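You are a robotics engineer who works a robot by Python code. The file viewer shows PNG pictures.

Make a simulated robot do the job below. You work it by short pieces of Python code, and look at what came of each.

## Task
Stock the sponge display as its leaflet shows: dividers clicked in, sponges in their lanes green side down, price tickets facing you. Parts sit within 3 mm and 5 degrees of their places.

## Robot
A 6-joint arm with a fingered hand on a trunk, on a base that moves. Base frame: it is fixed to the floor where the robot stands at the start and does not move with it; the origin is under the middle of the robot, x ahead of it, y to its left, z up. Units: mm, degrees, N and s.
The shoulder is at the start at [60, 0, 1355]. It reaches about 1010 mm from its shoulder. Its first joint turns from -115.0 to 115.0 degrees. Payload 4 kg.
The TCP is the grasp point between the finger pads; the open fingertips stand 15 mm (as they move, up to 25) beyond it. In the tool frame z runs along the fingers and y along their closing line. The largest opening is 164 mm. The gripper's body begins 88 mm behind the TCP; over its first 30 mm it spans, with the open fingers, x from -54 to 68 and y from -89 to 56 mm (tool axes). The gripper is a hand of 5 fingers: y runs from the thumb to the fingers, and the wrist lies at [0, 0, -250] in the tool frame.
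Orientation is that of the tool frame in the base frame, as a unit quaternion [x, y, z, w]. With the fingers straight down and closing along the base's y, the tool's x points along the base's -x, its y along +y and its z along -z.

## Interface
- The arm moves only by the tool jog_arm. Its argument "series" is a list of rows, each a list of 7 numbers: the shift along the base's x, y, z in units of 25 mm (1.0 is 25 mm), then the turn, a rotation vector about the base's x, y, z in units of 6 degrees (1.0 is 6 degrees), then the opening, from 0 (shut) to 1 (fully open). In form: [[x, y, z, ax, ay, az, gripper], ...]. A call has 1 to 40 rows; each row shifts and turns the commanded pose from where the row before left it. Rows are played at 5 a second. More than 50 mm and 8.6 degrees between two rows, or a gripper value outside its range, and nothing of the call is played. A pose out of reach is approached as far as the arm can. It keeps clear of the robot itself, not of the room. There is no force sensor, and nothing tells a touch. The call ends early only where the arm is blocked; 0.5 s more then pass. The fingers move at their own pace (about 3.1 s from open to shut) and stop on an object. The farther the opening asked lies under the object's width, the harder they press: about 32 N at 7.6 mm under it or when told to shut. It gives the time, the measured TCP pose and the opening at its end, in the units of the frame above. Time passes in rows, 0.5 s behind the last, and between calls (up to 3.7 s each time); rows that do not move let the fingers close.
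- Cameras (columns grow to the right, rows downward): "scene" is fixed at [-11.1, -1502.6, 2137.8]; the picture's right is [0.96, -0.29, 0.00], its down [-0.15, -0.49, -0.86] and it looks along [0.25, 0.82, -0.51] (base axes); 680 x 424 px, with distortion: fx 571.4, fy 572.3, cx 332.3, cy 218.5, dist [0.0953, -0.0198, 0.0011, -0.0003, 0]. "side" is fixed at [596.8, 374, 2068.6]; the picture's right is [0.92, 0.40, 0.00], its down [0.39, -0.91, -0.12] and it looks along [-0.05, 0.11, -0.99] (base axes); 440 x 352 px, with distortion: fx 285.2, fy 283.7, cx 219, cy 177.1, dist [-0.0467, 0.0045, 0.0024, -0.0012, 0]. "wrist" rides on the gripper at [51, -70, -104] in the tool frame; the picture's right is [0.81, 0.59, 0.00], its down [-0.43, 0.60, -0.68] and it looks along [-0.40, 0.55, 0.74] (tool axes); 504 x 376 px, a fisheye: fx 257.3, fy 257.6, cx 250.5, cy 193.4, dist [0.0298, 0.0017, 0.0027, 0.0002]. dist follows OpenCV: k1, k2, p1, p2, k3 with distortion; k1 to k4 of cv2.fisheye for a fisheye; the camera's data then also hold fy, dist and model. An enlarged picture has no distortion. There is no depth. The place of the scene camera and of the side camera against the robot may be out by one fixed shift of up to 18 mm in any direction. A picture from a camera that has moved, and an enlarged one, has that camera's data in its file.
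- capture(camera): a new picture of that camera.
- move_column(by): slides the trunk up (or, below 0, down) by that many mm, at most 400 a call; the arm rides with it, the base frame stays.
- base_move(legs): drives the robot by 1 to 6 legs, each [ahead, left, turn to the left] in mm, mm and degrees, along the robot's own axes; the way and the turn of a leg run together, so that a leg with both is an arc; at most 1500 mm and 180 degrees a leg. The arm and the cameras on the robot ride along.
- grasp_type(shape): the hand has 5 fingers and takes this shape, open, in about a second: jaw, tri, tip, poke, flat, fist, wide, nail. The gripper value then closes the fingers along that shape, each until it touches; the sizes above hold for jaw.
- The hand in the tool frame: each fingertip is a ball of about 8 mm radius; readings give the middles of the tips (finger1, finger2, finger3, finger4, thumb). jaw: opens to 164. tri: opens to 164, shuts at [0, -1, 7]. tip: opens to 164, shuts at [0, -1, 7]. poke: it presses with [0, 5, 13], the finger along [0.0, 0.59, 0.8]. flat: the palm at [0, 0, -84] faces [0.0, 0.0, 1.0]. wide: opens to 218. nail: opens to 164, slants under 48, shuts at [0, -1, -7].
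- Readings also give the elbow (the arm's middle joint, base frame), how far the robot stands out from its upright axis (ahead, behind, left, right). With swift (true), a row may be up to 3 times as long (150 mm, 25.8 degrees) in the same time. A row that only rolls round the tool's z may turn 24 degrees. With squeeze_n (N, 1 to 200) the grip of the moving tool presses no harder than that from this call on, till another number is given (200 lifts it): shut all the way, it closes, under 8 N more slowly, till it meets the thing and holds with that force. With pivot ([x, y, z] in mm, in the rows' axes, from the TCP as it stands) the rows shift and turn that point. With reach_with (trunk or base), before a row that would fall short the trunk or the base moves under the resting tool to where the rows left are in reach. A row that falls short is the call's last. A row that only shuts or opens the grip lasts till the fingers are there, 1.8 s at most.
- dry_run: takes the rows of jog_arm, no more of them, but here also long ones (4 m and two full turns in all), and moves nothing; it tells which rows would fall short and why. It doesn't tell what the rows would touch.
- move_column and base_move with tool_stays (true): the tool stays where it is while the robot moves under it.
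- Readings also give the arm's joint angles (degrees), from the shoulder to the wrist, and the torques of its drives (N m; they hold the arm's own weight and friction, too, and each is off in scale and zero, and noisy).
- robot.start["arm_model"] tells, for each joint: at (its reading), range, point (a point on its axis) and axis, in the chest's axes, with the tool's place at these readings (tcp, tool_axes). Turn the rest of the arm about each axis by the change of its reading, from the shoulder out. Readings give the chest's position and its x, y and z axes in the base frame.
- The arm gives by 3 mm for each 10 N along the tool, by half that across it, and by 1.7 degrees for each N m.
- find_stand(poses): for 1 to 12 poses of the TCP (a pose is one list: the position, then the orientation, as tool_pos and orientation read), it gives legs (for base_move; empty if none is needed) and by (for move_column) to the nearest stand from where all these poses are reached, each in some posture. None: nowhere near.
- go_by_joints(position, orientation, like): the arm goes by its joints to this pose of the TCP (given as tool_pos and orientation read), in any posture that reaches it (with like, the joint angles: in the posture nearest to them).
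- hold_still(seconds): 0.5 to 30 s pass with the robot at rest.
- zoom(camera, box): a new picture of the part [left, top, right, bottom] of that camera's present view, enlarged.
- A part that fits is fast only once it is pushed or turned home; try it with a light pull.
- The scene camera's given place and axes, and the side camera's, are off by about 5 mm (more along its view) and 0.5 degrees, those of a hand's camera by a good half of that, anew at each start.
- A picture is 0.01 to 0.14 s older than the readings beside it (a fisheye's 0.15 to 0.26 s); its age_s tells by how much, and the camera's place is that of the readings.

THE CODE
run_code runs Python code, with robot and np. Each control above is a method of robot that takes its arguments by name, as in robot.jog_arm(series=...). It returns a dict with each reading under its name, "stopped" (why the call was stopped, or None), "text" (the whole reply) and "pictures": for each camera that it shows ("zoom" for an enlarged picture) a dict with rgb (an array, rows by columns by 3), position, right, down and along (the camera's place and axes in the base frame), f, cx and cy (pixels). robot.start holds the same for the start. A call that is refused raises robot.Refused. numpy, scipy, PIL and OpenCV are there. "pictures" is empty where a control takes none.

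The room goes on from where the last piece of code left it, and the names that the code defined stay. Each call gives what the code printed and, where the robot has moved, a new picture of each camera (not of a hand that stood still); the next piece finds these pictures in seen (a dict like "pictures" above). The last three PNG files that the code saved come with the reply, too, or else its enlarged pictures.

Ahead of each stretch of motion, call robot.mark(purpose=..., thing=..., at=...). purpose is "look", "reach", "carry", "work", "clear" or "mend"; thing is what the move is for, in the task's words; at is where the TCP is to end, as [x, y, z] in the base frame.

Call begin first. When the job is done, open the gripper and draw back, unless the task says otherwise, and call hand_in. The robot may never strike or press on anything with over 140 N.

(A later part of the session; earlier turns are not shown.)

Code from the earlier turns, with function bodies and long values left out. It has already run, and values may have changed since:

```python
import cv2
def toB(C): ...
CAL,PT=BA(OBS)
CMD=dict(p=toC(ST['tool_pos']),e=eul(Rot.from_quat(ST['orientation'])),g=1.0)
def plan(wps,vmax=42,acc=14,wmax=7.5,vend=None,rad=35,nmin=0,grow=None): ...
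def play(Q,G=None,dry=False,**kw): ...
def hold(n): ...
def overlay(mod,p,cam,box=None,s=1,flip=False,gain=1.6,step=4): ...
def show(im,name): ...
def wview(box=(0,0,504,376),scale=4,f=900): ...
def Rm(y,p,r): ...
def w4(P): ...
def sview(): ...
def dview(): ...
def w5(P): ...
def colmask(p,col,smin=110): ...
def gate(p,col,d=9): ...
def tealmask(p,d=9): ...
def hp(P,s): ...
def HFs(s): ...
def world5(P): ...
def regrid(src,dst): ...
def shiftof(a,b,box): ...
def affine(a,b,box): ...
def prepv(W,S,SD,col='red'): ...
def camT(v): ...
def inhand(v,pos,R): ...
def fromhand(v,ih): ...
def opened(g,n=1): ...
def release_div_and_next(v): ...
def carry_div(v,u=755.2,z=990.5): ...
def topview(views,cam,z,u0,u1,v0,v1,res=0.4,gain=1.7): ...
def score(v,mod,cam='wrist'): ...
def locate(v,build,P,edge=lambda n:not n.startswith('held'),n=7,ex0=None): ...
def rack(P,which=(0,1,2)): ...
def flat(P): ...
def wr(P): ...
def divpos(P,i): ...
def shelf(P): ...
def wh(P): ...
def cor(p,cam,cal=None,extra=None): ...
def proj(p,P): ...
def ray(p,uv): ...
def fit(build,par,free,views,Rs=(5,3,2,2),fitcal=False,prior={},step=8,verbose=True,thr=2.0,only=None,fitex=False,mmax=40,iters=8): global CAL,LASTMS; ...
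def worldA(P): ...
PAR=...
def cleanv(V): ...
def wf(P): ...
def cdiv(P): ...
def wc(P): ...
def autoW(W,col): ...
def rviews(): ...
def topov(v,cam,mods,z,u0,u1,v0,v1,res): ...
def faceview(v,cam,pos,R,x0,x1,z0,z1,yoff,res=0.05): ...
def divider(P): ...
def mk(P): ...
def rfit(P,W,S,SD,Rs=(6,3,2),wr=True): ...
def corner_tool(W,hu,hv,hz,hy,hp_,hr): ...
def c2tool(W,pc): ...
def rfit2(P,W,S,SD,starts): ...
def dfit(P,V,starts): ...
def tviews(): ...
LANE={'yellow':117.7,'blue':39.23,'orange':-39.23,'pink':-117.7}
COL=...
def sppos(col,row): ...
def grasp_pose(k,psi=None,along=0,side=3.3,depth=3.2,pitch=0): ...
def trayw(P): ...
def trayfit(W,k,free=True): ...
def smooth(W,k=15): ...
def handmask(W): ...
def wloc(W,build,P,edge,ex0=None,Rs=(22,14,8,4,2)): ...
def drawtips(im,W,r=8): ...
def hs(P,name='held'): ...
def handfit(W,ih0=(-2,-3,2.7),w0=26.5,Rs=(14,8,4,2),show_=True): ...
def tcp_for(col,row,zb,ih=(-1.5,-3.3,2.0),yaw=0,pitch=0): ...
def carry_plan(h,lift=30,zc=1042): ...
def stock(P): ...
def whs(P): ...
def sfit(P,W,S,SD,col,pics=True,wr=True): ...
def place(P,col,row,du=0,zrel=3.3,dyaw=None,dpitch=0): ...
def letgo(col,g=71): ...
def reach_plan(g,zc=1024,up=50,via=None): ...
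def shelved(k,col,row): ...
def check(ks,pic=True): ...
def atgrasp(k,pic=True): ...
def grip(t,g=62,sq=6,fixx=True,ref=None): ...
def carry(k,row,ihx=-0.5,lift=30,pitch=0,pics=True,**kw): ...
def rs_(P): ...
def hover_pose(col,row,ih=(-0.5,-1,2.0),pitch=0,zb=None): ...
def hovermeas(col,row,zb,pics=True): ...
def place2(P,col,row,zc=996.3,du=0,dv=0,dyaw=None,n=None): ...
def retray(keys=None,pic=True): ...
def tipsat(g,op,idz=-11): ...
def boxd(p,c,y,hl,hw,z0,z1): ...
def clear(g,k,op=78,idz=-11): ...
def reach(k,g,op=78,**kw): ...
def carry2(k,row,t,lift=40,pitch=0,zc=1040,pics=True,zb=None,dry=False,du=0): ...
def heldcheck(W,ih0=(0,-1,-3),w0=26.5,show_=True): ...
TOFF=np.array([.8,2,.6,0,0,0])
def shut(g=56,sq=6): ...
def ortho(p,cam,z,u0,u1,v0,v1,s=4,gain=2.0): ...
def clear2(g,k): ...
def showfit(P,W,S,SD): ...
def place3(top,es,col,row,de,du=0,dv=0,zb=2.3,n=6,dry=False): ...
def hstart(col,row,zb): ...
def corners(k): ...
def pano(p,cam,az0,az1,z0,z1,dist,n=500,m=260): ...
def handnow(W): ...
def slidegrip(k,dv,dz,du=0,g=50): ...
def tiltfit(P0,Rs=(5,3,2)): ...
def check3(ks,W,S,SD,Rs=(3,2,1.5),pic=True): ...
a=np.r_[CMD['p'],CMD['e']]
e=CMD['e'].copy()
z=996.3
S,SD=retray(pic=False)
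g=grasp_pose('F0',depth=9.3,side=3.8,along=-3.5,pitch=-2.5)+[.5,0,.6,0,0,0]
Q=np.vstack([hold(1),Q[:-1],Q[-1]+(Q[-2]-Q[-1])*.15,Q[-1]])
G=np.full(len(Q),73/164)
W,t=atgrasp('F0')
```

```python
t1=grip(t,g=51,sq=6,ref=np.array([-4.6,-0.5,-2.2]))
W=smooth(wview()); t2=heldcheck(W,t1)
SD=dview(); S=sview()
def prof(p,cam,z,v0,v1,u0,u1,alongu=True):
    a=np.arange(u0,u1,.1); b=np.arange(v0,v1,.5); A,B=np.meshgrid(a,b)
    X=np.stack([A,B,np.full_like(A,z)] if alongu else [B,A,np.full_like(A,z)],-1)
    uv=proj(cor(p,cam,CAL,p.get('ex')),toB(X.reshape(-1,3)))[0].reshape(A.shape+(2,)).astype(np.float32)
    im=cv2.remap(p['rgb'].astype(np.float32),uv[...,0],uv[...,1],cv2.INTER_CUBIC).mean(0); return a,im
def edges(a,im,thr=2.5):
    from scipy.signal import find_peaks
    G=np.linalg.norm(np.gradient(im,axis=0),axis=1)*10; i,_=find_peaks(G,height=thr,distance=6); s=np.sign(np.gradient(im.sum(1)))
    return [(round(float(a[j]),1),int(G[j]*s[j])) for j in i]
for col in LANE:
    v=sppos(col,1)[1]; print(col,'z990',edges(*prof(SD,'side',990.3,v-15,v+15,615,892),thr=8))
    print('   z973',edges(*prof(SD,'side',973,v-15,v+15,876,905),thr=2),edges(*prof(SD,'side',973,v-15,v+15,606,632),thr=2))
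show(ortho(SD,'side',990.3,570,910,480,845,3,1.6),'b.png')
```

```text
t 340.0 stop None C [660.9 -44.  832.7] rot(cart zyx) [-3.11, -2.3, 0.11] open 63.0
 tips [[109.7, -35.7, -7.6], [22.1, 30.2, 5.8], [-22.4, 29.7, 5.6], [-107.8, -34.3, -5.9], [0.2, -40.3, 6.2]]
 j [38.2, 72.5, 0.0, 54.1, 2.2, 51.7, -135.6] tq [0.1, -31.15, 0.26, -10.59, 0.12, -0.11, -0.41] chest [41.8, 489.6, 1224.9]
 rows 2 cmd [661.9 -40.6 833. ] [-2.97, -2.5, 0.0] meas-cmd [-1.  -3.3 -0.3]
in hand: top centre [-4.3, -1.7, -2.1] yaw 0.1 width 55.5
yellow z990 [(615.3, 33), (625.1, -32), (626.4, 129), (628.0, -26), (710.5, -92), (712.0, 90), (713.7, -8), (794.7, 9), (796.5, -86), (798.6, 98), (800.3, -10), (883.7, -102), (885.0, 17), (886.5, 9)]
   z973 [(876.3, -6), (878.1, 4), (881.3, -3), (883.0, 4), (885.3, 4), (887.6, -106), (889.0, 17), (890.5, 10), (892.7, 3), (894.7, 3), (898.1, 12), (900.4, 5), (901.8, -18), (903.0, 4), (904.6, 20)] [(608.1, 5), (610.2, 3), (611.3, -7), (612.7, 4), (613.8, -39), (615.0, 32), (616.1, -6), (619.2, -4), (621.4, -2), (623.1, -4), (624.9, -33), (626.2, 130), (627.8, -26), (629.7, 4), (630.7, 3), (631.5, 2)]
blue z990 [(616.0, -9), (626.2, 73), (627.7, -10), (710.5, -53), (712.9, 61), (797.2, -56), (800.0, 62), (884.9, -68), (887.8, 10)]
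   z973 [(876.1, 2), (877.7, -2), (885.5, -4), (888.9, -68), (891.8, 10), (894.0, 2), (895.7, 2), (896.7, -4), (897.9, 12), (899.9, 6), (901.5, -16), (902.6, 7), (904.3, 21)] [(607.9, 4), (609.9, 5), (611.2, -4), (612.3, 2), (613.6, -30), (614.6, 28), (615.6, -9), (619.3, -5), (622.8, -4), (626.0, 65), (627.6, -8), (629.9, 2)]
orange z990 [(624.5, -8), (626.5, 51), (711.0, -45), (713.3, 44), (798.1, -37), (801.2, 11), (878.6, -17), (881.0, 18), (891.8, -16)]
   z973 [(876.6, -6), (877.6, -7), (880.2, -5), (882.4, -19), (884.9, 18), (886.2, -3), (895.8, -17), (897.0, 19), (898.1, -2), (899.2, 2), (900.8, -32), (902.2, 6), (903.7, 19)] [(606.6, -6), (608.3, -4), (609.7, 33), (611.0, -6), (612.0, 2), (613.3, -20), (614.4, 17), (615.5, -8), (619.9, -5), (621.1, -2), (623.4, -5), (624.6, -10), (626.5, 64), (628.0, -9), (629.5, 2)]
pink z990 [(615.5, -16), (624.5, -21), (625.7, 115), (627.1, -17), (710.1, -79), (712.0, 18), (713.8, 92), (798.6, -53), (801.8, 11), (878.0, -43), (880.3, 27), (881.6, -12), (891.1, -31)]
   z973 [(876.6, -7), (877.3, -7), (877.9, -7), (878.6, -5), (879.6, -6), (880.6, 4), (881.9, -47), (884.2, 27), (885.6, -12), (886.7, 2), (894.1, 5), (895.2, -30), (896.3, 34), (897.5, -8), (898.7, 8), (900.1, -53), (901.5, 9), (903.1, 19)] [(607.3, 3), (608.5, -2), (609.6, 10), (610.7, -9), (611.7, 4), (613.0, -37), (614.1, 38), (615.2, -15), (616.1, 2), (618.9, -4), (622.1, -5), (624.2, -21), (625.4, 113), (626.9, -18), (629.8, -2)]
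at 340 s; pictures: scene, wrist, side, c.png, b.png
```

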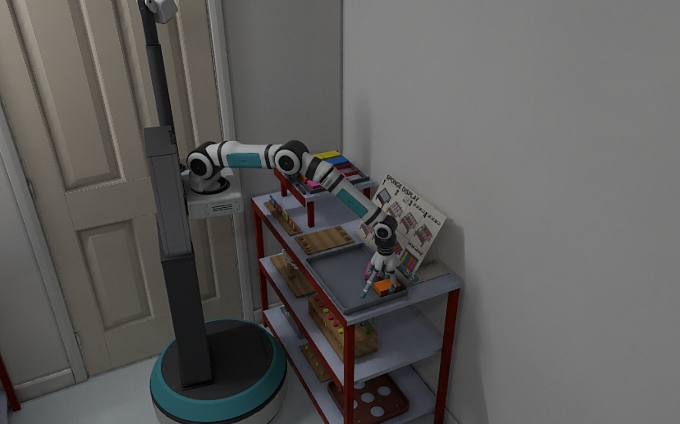

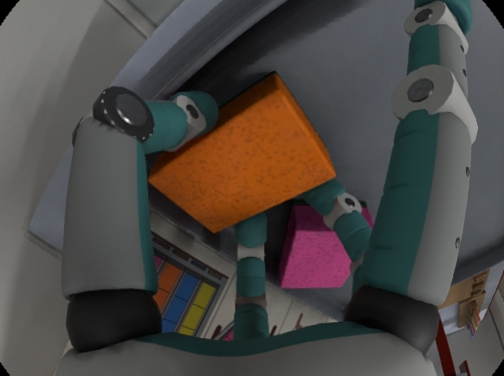

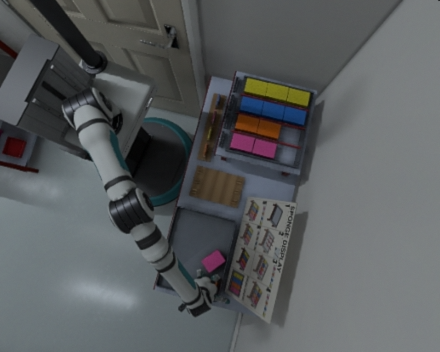

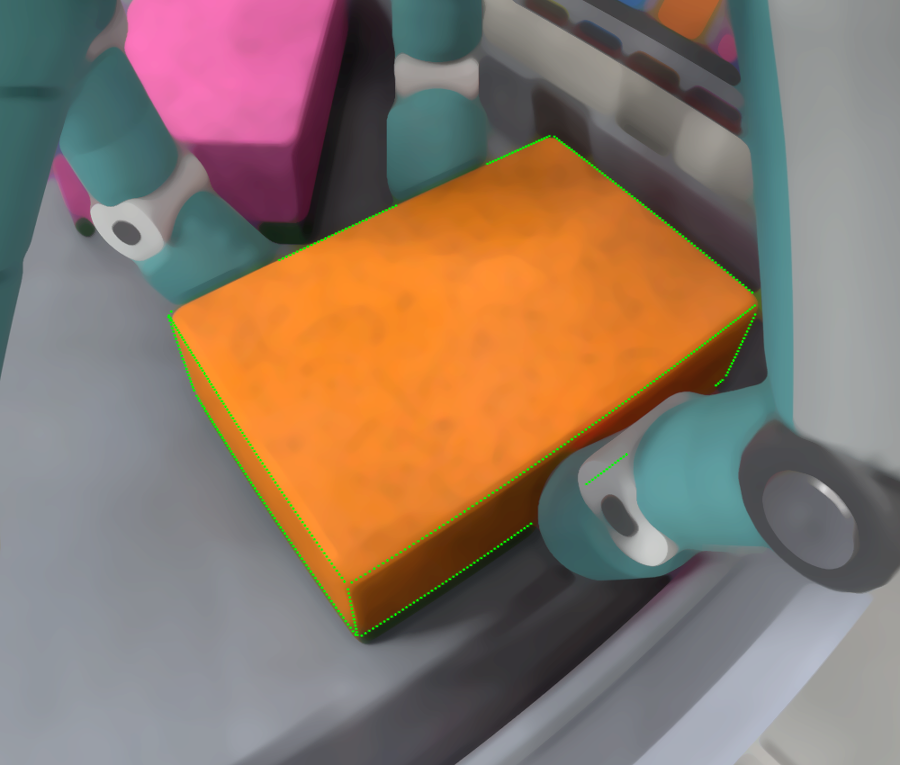

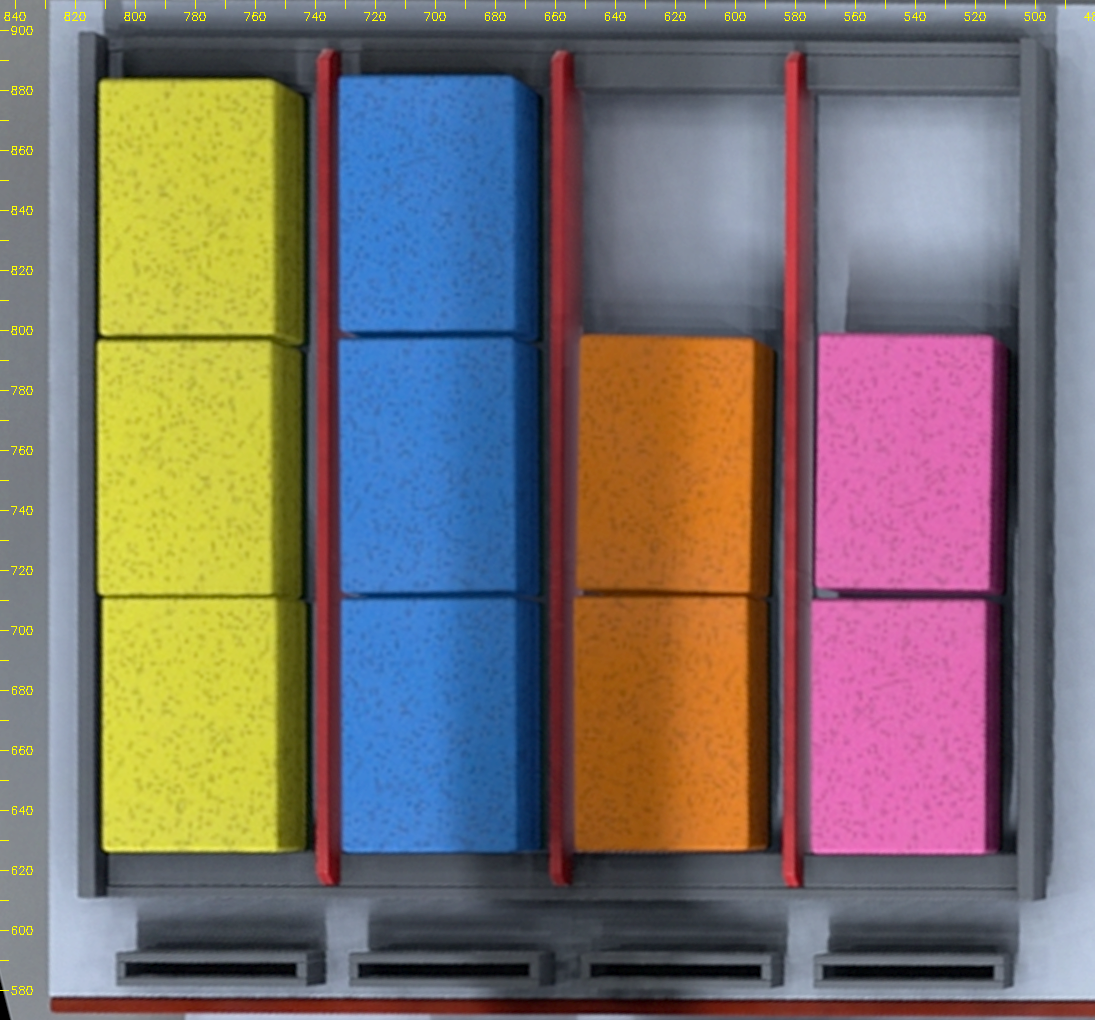

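```python
PAR['sL']=42.3
def carry2(k,row,t,lift=40,pitch=0,zc=1040,pics=True,zb=None,dry=False,du=0,wait=0):
    col=COL[k]; h,zb=hover_pose(col,row,t,pitch,zb); h[0]+=du
    p,e=CMD['p'],CMD['e']; f=lambda s:e+(h[3:]-e)*s
    vm=min(400,max(p[1]+150,330)); s=(vm-p[1])/(h[1]-p[1]); um=min(p[0]+(h[0]-p[0])*s,735)
    w=[np.r_[p+[0,0,lift],e],np.r_[um,vm,zc-4,f(min(1,s*1.25))],np.r_[h[0],h[1],zc,h[3:]],h]
    Q=plan(w,vmax=36,acc=7,vend=6,rad=[28,110,24])
    Q=np.vstack([np.r_[p,e]]*wait+[np.r_[p+[0,0,1.2],e],Q[:-1],Q[-1]+(Q[-2]-Q[-1])*.15,Q[-1]])
    if dry: print(np.round(Q)); return play(Q,dry=True)
    robot.mark(purpose='carry',thing=col+' sponge',at=toB(h[:3]).tolist()); r=play(Q)
    return hovermeas(col,row,zb,pics)
for k,uv in dict(C1=668.4,D1=754.2,E0=841.1,A1=668.3,E1=755.0,B0=842.4,B1=668.7,A0=755.7,F1=667.9,C0=756.2).items(): PAR[k+'U']=uv
HP0=2.5
P=carry2('F0',2,np.array([-4.3,-1,-3]),lift=64,zb=36,pitch=0,zc=1043,wait=3,du=0.5)
```

```text
t 347.5 stop None C [ 836.2  621.3 1022.1] rot(cart zyx) [-0.24, 0.34, 0.03] open 47.4
 tips [[107.9, -36.2, -7.1], [17.9, 25.2, 6.8], [-18.3, 25.2, 6.9], [-108.4, -34.8, -7.0], [0.4, -32.7, 7.4]]
 j [-22.0, 50.2, 0.0, 66.4, 0.2, 63.6, -76.9] tq [-0.04, -29.35, 0.27, -10.55, 0.15, -0.11, -0.4] chest [42.0, 492.0, 1224.7]
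 rows 32 cmd [ 836.2  625.2 1023.7] [0.15, 0.0, 0.0] meas-cmd [-0.  -3.8 -1.6]
cost 34.5 n [154, 130] med px [0.4, 0.4]
hu_=842.08(0.17), hv_=620.43(0.39), hz_=1026.44(0.24), hy_=-0.39(0.36), hp_=2.75(0.35), hr_=-0.08(0.48), hW=24.94(0.30)
cost 59.3 n [469] med px [0.66]

ex [array([ 0.79,  1.02,  1.8 , -0.11, -0.21, -0.03])]
cost 127.0 n [1026, 153, 128] med px [0.42, 0.5, 0.52]
hu_=842.40(0.08), hv_=621.01(0.11), hz_=1026.03(0.12), hy_=-0.51(0.10), hp_=2.61(0.14), hr_=-0.49(0.20), hW=25.19(0.06)
ex [array([ 0.51,  1.74,  1.83,  0.03, -0.17, -0.11])]
target [841.4 623.7 961.3]
in hand: top centre [-3.2, -1.3, -1.3] yaw -3.1 width 49.9
at 348 s; pictures: scene, wrist, side, a.png, c.png
```

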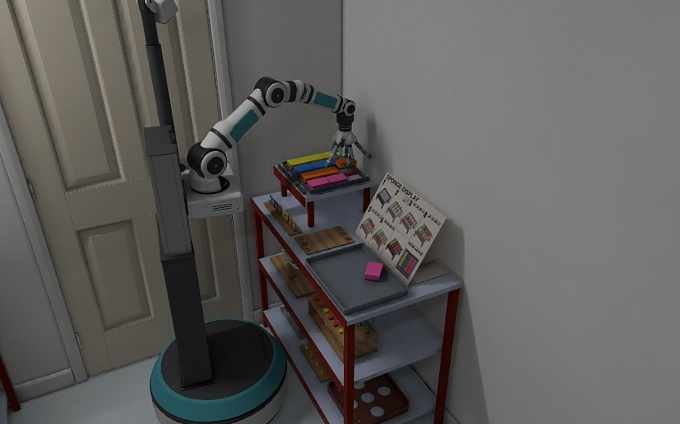

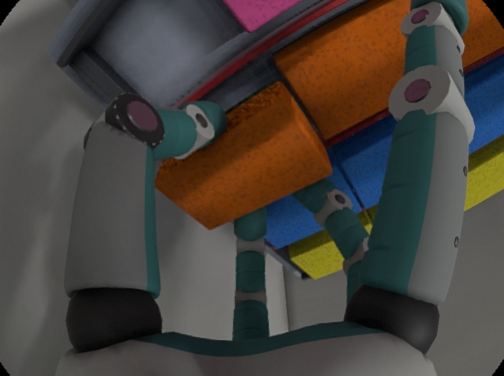

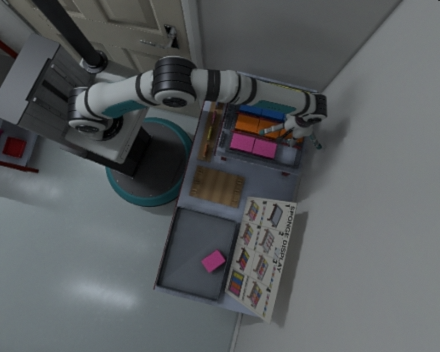

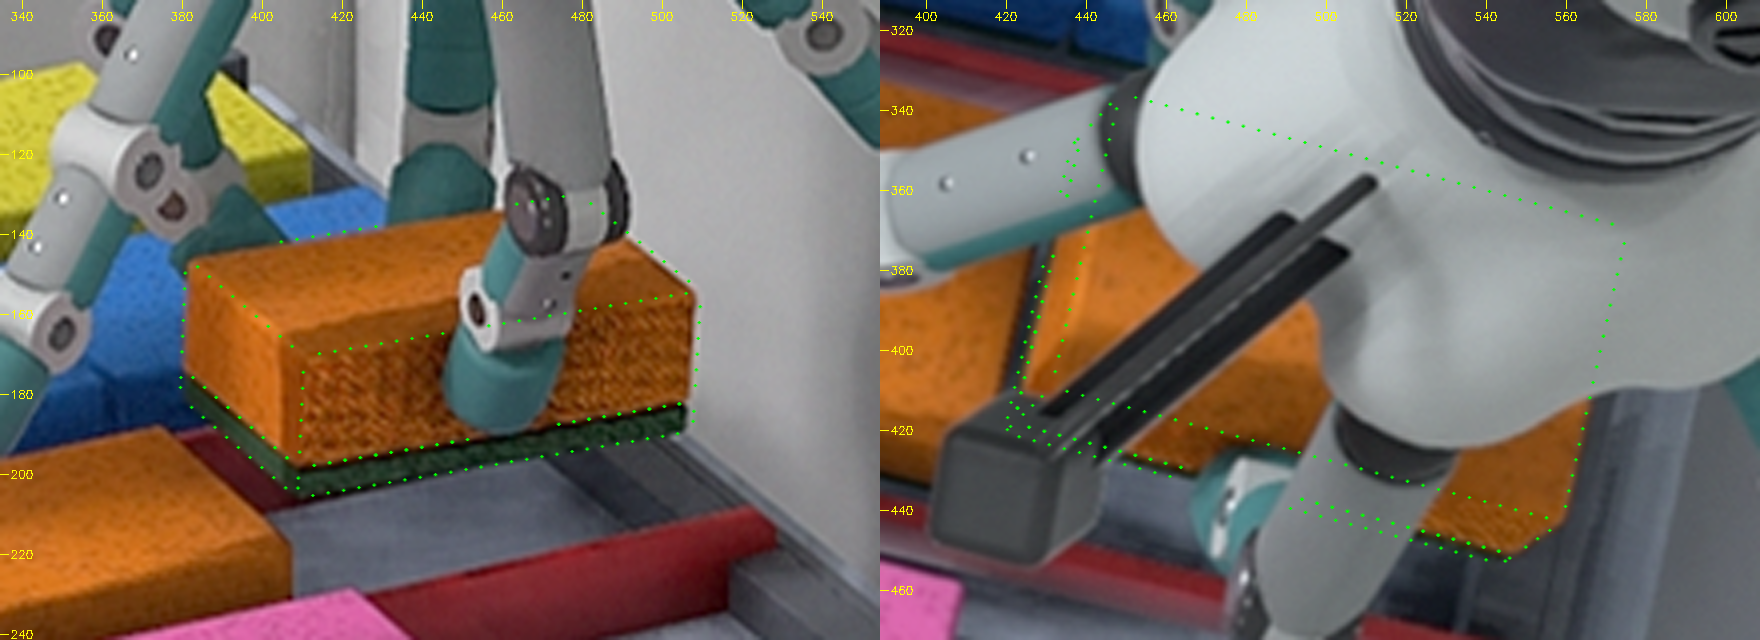

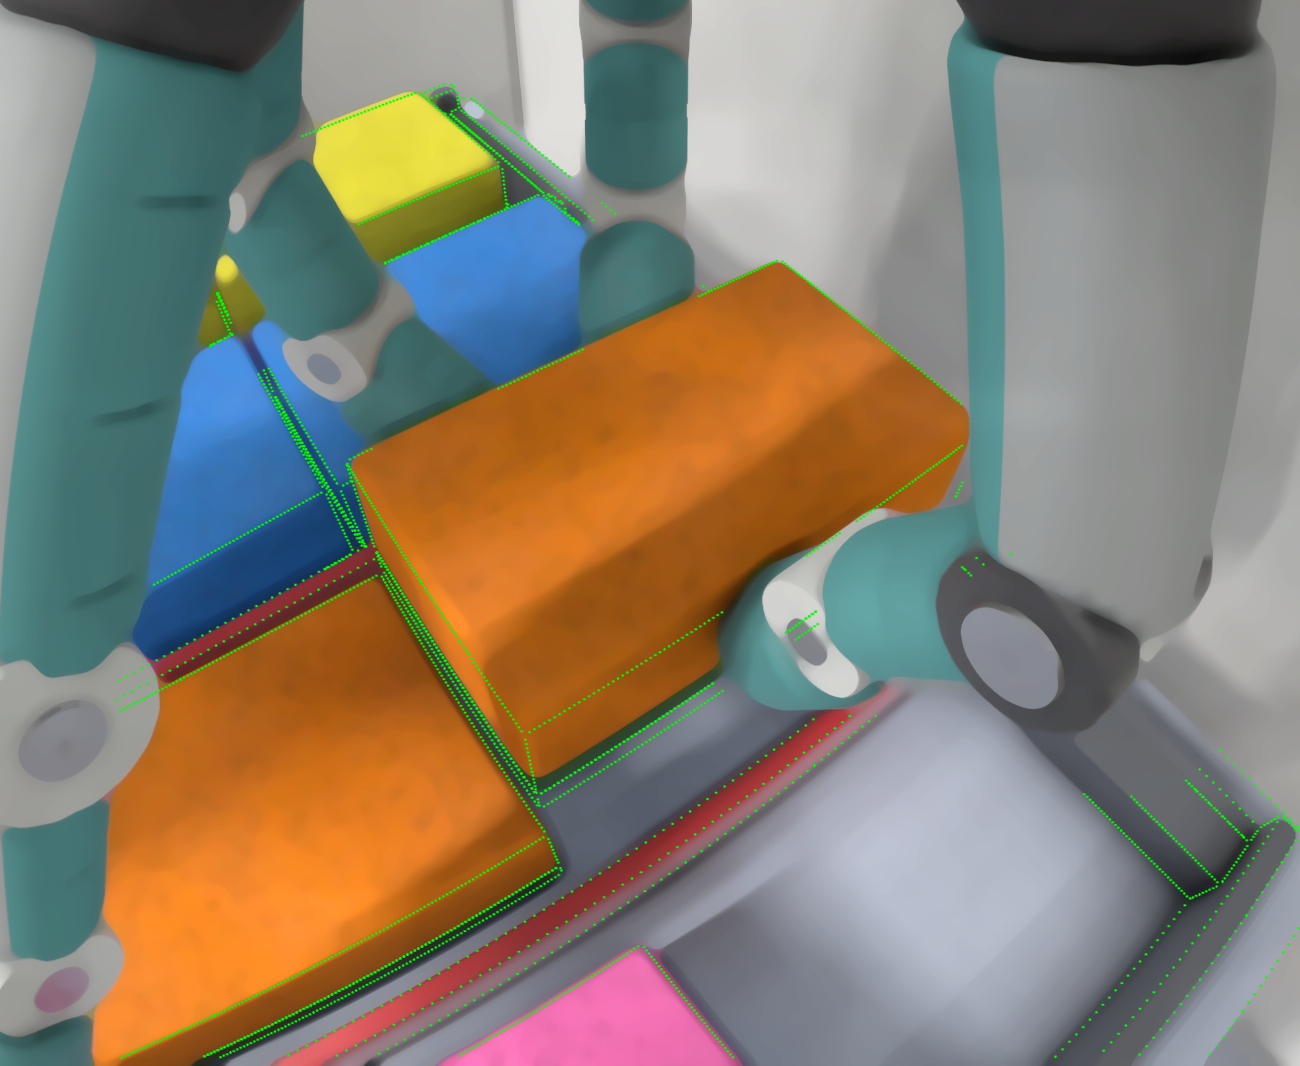

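```python
def placeback(P,col,ub,du1=1.5,dv=0.4,zc=996.4):
    R=Rm(P['hy_'],P['hp_'],P['hr_']); top=np.array([P['hu_'],P['hv_'],P['hz_']]); bot=top-R@[0,0,29]
    a=np.r_[CMD['p'],CMD['e']]; dU=ub-bot[0]; dV=sppos(col,2)[1]+dv-(top[1]+bot[1])/2; dy=PAR['dyaw']-P['hy_']; dz=zc-a[2]
    s=np.array([.02,.12,.33,.52,.68,.86,.97,1.]); l=np.array([.6,1,1,1,1,1,1,1]); bias=np.array([.6,1,1,.7,.1,0,0,0])*du1
    Q=np.tile(a,(8,1)); Q[:,0]+=dU*l+bias; Q[:,1]+=dV*l; Q[:,3]+=dy*l; Q[:,2]+=dz*s
    print(np.round(Q,1),'bottom z',np.round(bot[2]+dz*s,1))
    robot.mark(purpose='carry',thing=col+' sponge',at=toB(Q[-1,:3]).tolist()); r=play(Q)
    P0=dict(P); P0.update(hu_=P['hu_']+dU,hv_=P['hv_']+dV,hz_=P['hz_']+dz,hy_=PAR['dyaw']); return P0
P0=placeback(dict(P,hu_=842.25,hv_=620.8),'orange',840.7)
P=tiltfit(P0)
```

```text
[[ 837.   627.1 1023.1    0.3    0.     0. ]
 [ 837.6  628.4 1020.4    0.4    0.     0. ]
 [ 837.6  628.4 1014.7    0.4    0.     0. ]
 [ 837.1  628.4 1009.5    0.4    0.     0. ]
 [ 836.2  628.4 1005.1    0.4    0.     0. ]
 [ 836.1  628.4 1000.2    0.4    0.     0. ]
 [ 836.1  628.4  997.2    0.4    0.     0. ]
 [ 836.1  628.4  996.4    0.4    0.     0. ]] bottom z [996.9 994.2 988.5 983.3 978.9 974.  971.  970.2]
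t 349.3 stop None C [836.6 625.3 995.9] rot(cart zyx) [0.34, -0.09, -0.35] open 47.4
 tips [[107.9, -36.2, -7.1], [17.9, 25.2, 6.8], [-18.3, 25.2, 6.9], [-108.4, -34.8, -7.0], [0.4, -32.7, 7.4]]
 j [-22.5, 52.0, 0.0, 67.2, -0.2, 60.7, -76.7] tq [0.06, -29.19, 0.0, -11.05, 0.02, -0.11, -0.31] chest [42.0, 492.1, 1224.6]
 rows 8 cmd [836.1 628.4 996.4] [0.37, 0.0, 0.0] meas-cmd [ 0.5 -3.1 -0.5]
cost 72.7 n [394] med px [0.97]

ex [array([ 0.08,  0.05, -1.25, -0.13, -0.38,  0.04])]
cost 23.4 n [92, 105] med px [0.49, 0.35]
hu_=841.41(0.24), hv_=624.54(0.46), hz_=998.35(0.31), hy_=-0.12(0.37), hp_=1.75(0.43), hr_=0.79(0.60), hW=25.81(0.34)
cost 61.5 n [101, 98, 359] med px [0.54, 0.37, 0.48]
hu_=841.21(0.07), hv_=623.52(0.15), hz_=999.01(0.19), hy_=-0.31(0.11), hp_=1.69(0.20), hr_=1.21(0.23), hW=25.28(0.08)
[[797.9 599.1 970.8]
 [798.2 649.6 971.8]
 [882.5 598.6 968.3]
 [882.8 649.2 969.3]]
[[ 798.8  598.5  999.7]
 [ 799.1  649.  1000.8]
 [ 883.3  598.   997.2]
 [ 883.6  648.6  998.3]]
at 349 s; pictures: scene, wrist, side, a.png, c.png
```

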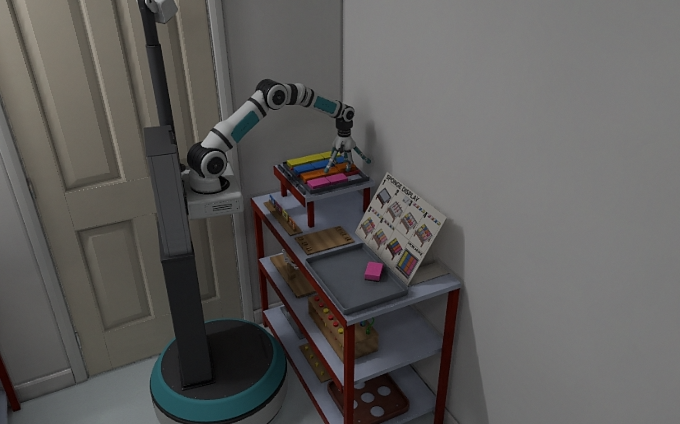

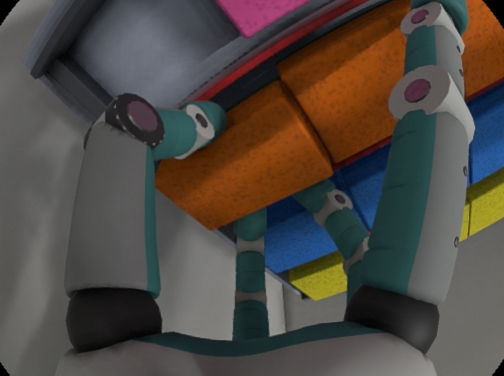

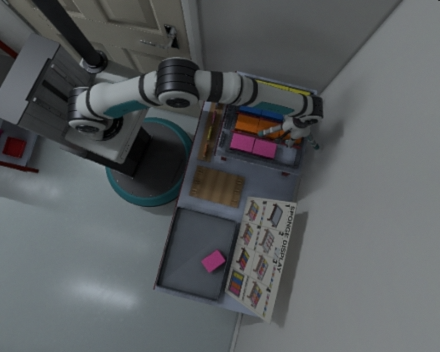

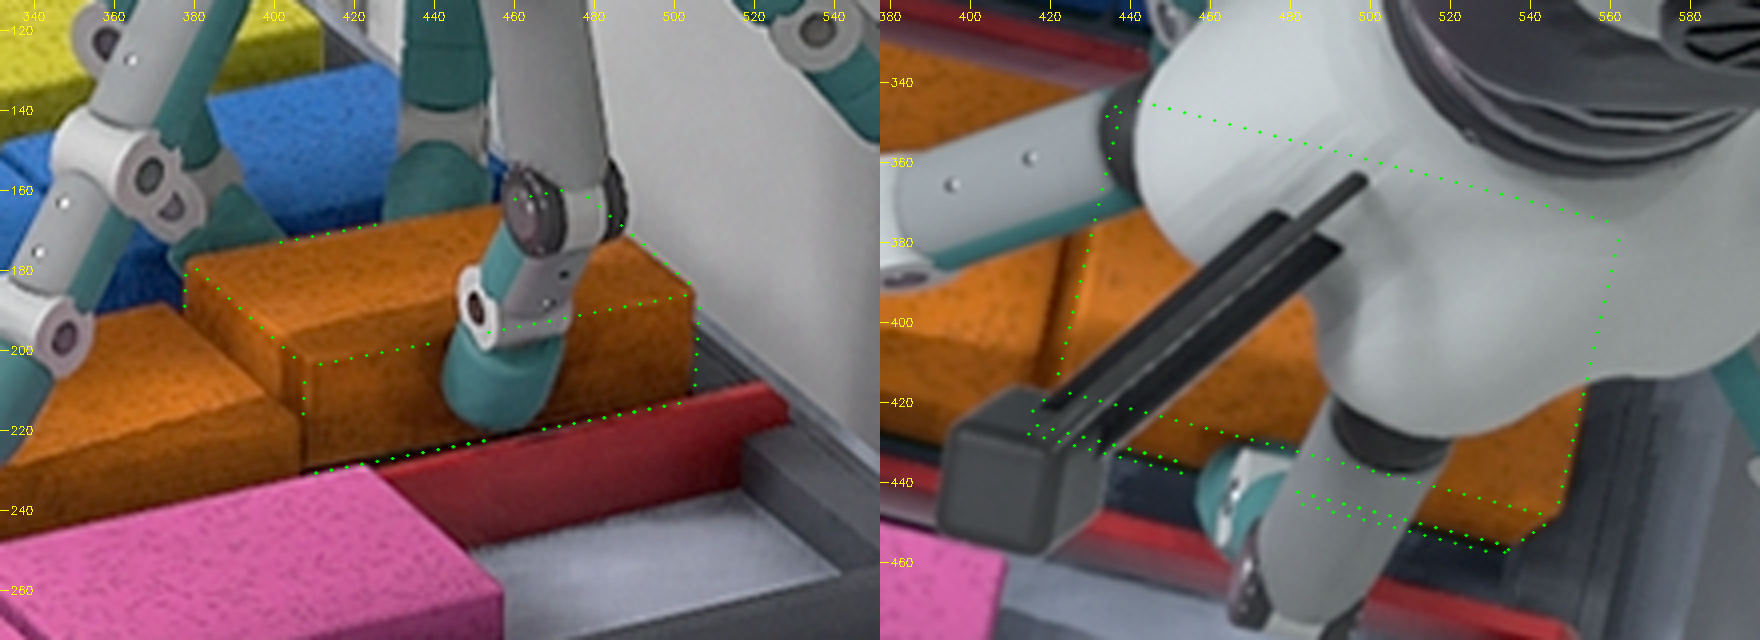

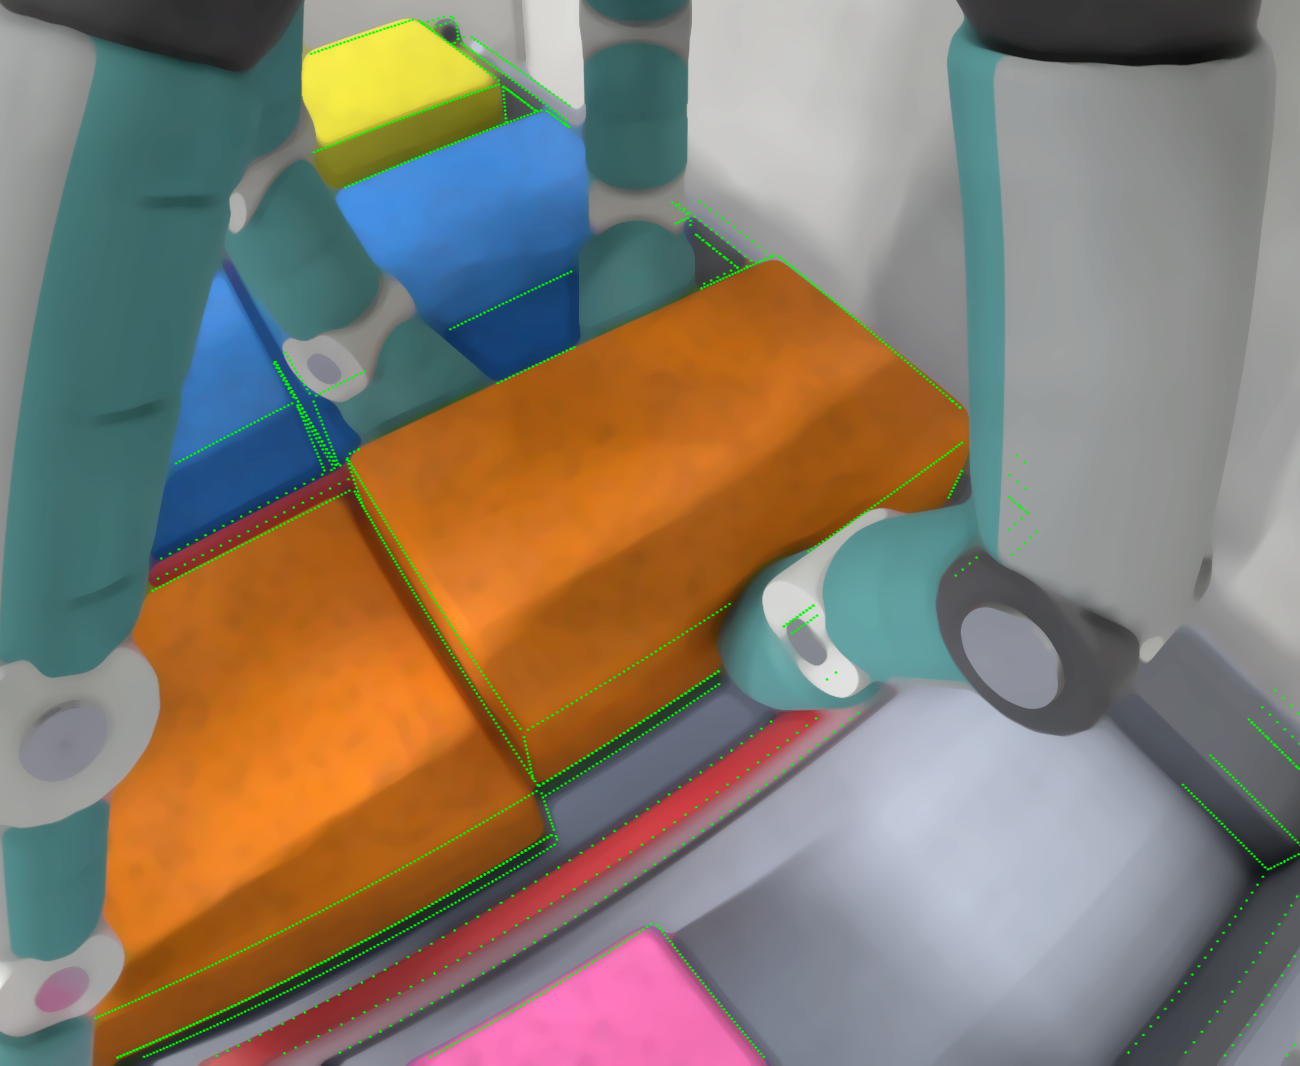

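```python
r=letgo('orange')
shelved('F0','orange',2)
W=smooth(wview()); S,SD=sview(),dview()
check3(['F0','A0'],W,S,SD)
show(overlay(stock(PAR),S,'scene',(250,60,600,330),3.5),'a.png')
S,SD=retray(pic=False)
g=grasp_pose('D0',psi=-130,depth=9.3,side=3.8,along=-3.5,pitch=-2.5)+TOFF; print(g); clear2(g,'D0')
```

```text
t 350.8 stop None C [836.7 625.4 996.4] rot(cart zyx) [0.34, -0.09, -0.24] open 69.2
 tips [[111.4, -36.2, -8.2], [24.7, 35.3, 7.0], [-25.7, 34.6, 6.6], [-111.1, -36.4, -9.4], [-0.2, -43.9, 7.4]]
 j [-22.5, 52.0, 0.0, 67.2, -0.2, 60.7, -76.7] tq [0.0, -29.16, 0.14, -10.66, 0.02, -0.05, -0.33] chest [41.9, 492.1, 1224.7]
 rows 1 cmd [836.1 628.4 996.4] [0.37, 0.0, 0.0] meas-cmd [ 0.6 -3.   0. ]
cost 48.2 n [298] med px [0.98]

ex [array([ 0.35, -0.13, -0.24, -0.01, -0.41, -0.08])]
F0 ('orange', 2) du -0.5 dv -0.1 dyaw -0.1
A0 ('orange', 1) du 0.8 dv -0.2 dyaw 0.1
D0 pink [670.7, 59.0, 49.4] d [0.1, 0.1, 0.0]
[ 676.7   61.2  833.7 -130.6   -2.5    0. ]
   thumb [640.  90. 827.] [('D0', 6.6), ('wu+', 77.0), ('leaflet', 101.7)]
   f+ [723.  55. 825.] [('wu+', -5.6), ('D0', 5.3), ('leaflet', 29.1)]
   f- [687.  13. 828.] [('D0', 5.3), ('wu+', 30.4), ('leaflet', 61.7)]
   idle+ [722. 168. 839.] [('wu+', 1.8), ('leaflet', 36.7), ('D0', 65.7)]
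   idle- [576.  -2. 849.] [('D0', 59.0), ('wv-', 89.8), ('wu-', 106.6)]
   crept [717. 159. 830.] [('wu+', -0.2), ('D0', 56.2)]
   crept [584.   3. 839.] [('D0', 48.1), ('wv-', 93.9)]
at 351 s; pictures: scene, wrist, side, c.png, a.png
```

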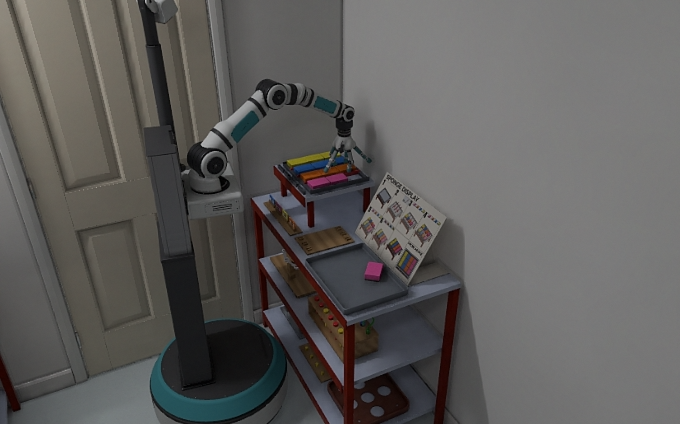

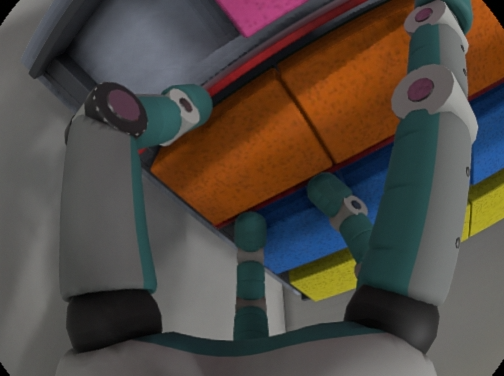

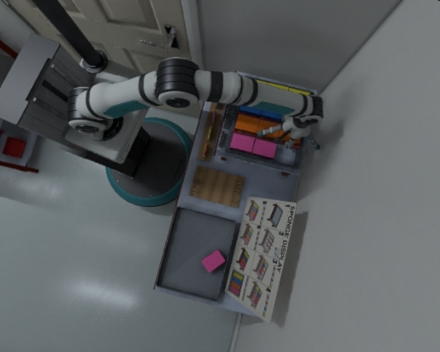

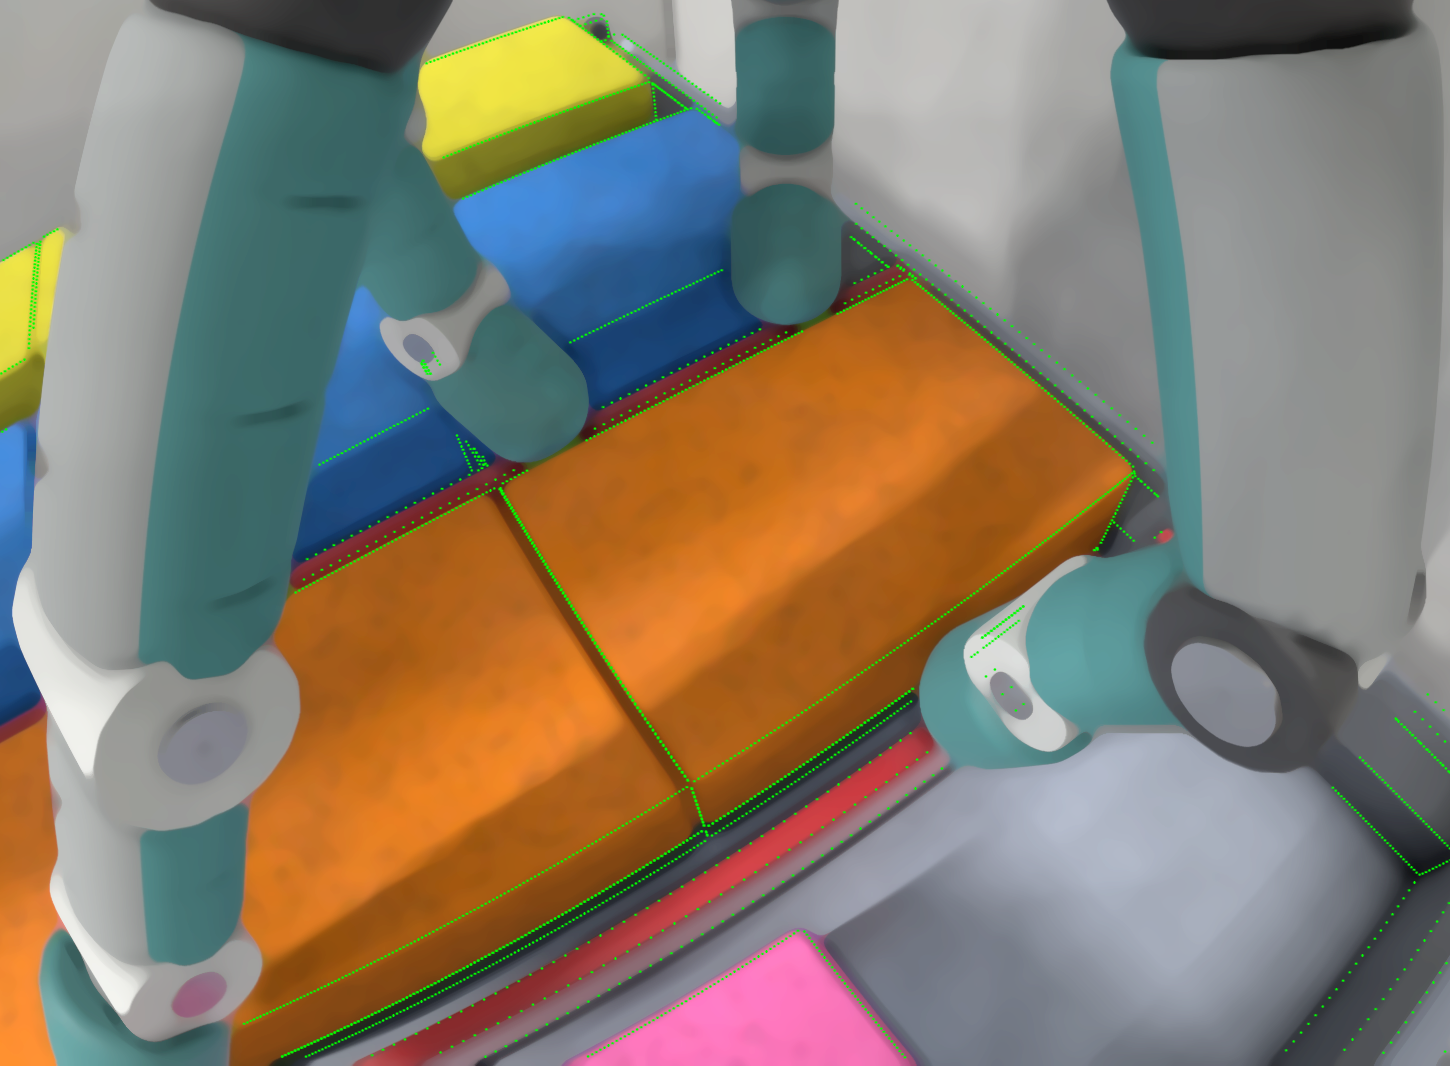

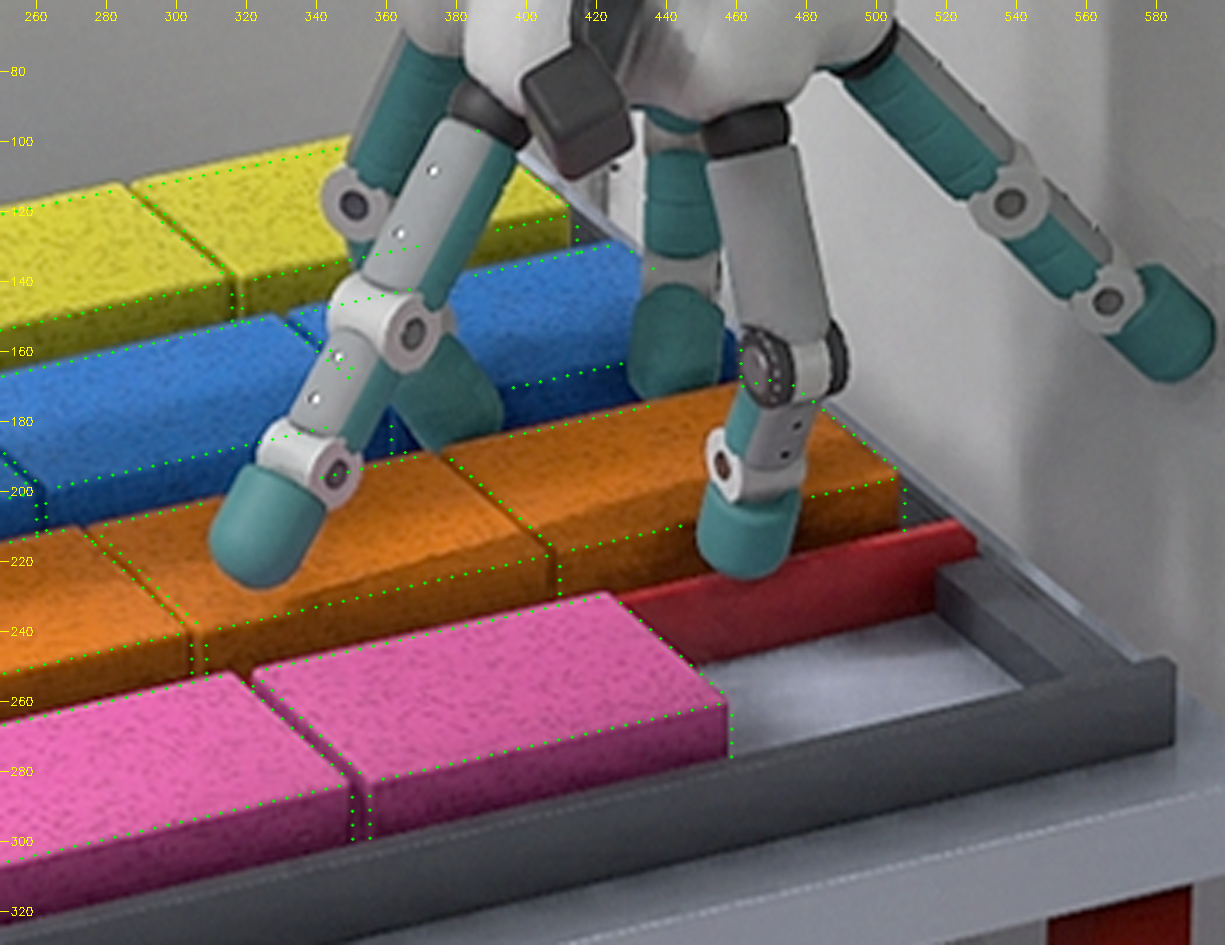

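```python
g=grasp_pose('D0',psi=-130,depth=9.3,side=1.1,along=-3.4,pitch=-1.0)+[0,0,.6+15.5,0,0,0]; print(g)
Q=reach_plan(g,up=50); print(np.round(Q)); play(Q,dry=True)
# sweep of the spare fingers against the leaflet
n_=np.array([265,-149.]); n_/=np.linalg.norm(n_)
print(min(np.hypot(max(0,-(np.array([p[0]-752,p[2]-802])@n_)),max(0,-60-p[1],p[1]-362))-8 for q in Q for p in tipsat(q,72)))
r=reach('D0',g,op=73,up=50)
W,t=atgrasp('D0'); print(handnow(W))
```

```text
[ 673.8   60.8  849.2 -130.6   -1.     0. ]
[[ 836.  628. 1006.    0.    0.    0.]
 [ 832.  620. 1022.   -2.   -0.    0.]
 [ 820.  595. 1024.   -7.   -0.    0.]
 [ 804.  563. 1024.  -15.   -0.    0.]
 [ 789.  531. 1024.  -22.   -0.    0.]
 [ 773.  499. 1024.  -29.   -0.    0.]
 [ 759.  467. 1023.  -37.   -0.    0.]
 [ 746.  435. 1020.  -44.   -0.    0.]
 [ 734.  403. 1016.  -52.   -0.    0.]
 [ 725.  371. 1009.  -59.   -0.    0.]
 [ 717.  339. 1001.  -66.   -1.    0.]
 [ 711.  307.  991.  -74.   -1.    0.]
 [ 706.  275.  980.  -81.   -1.    0.]
 [ 701.  243.  969.  -89.   -1.    0.]
 [ 696.  211.  958.  -96.   -1.    0.]
 [ 692.  179.  946. -103.   -1.    0.]
 [ 687.  147.  935. -111.   -1.    0.]
 [ 682.  116.  924. -118.   -1.    0.]
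 [ 678.   90.  915. -124.   -1.    0.]
 [ 675.   69.  901. -129.   -1.    0.]
 [ 674.   61.  881. -131.   -1.    0.]
 [ 674.   61.  864. -131.   -1.    0.]
 [ 674.   61.  854. -131.   -1.    0.]
 [ 674.   61.  849. -131.   -1.    0.]]
24 every row is in reach
fingertips at the last pose, as now bent (base frame): [[683.0, 279.0, 857.0], [698.0, 169.0, 842.0], [672.0, 126.0, 843.0], [567.0, 90.0, 860.0], [618.0, 189.0, 843.0]]
41.66573705149662
t 356.7 stop None C [673.5  57.6 848.3] rot(cart zyx) [-130.63, -0.87, -0.09] open 71.0
 tips [[111.4, -36.2, -8.2], [26.1, 35.9, 7.2], [-25.8, 36.0, 6.8], [-111.1, -36.4, -9.4], [0.6, -44.8, 7.2]]
 j [30.3, 61.6, 0.0, 73.4, -1.2, 45.0, 2.2] tq [-0.09, -30.03, 0.32, -8.94, 0.02, -0.1, -0.34] chest [40.5, 488.8, 1225.8]
 rows 25 cmd [673.8  60.8 849.2] [-130.59, -1.0, 0.0] meas-cmd [-0.3 -3.2 -0.9]
cost 33.6 n [331] med px [0.4]

ex [array([ 0.92, -1.37, -1.56,  0.43, -0.07,  0.  ])]
sponge top centre in tool [-0.4  1.8 14.4]
(array([669.8,  60.5, 850.3]), array([[715.1, 168.6, 857.4],
       [713.9,  56.8, 842.5],
       [680.1,  17.4, 843.5],
       [569.8,   0.1, 861.2],
       [636.1,  90.2, 843.4]]))
at 357 s; pictures: scene, wrist, side, c.png
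```

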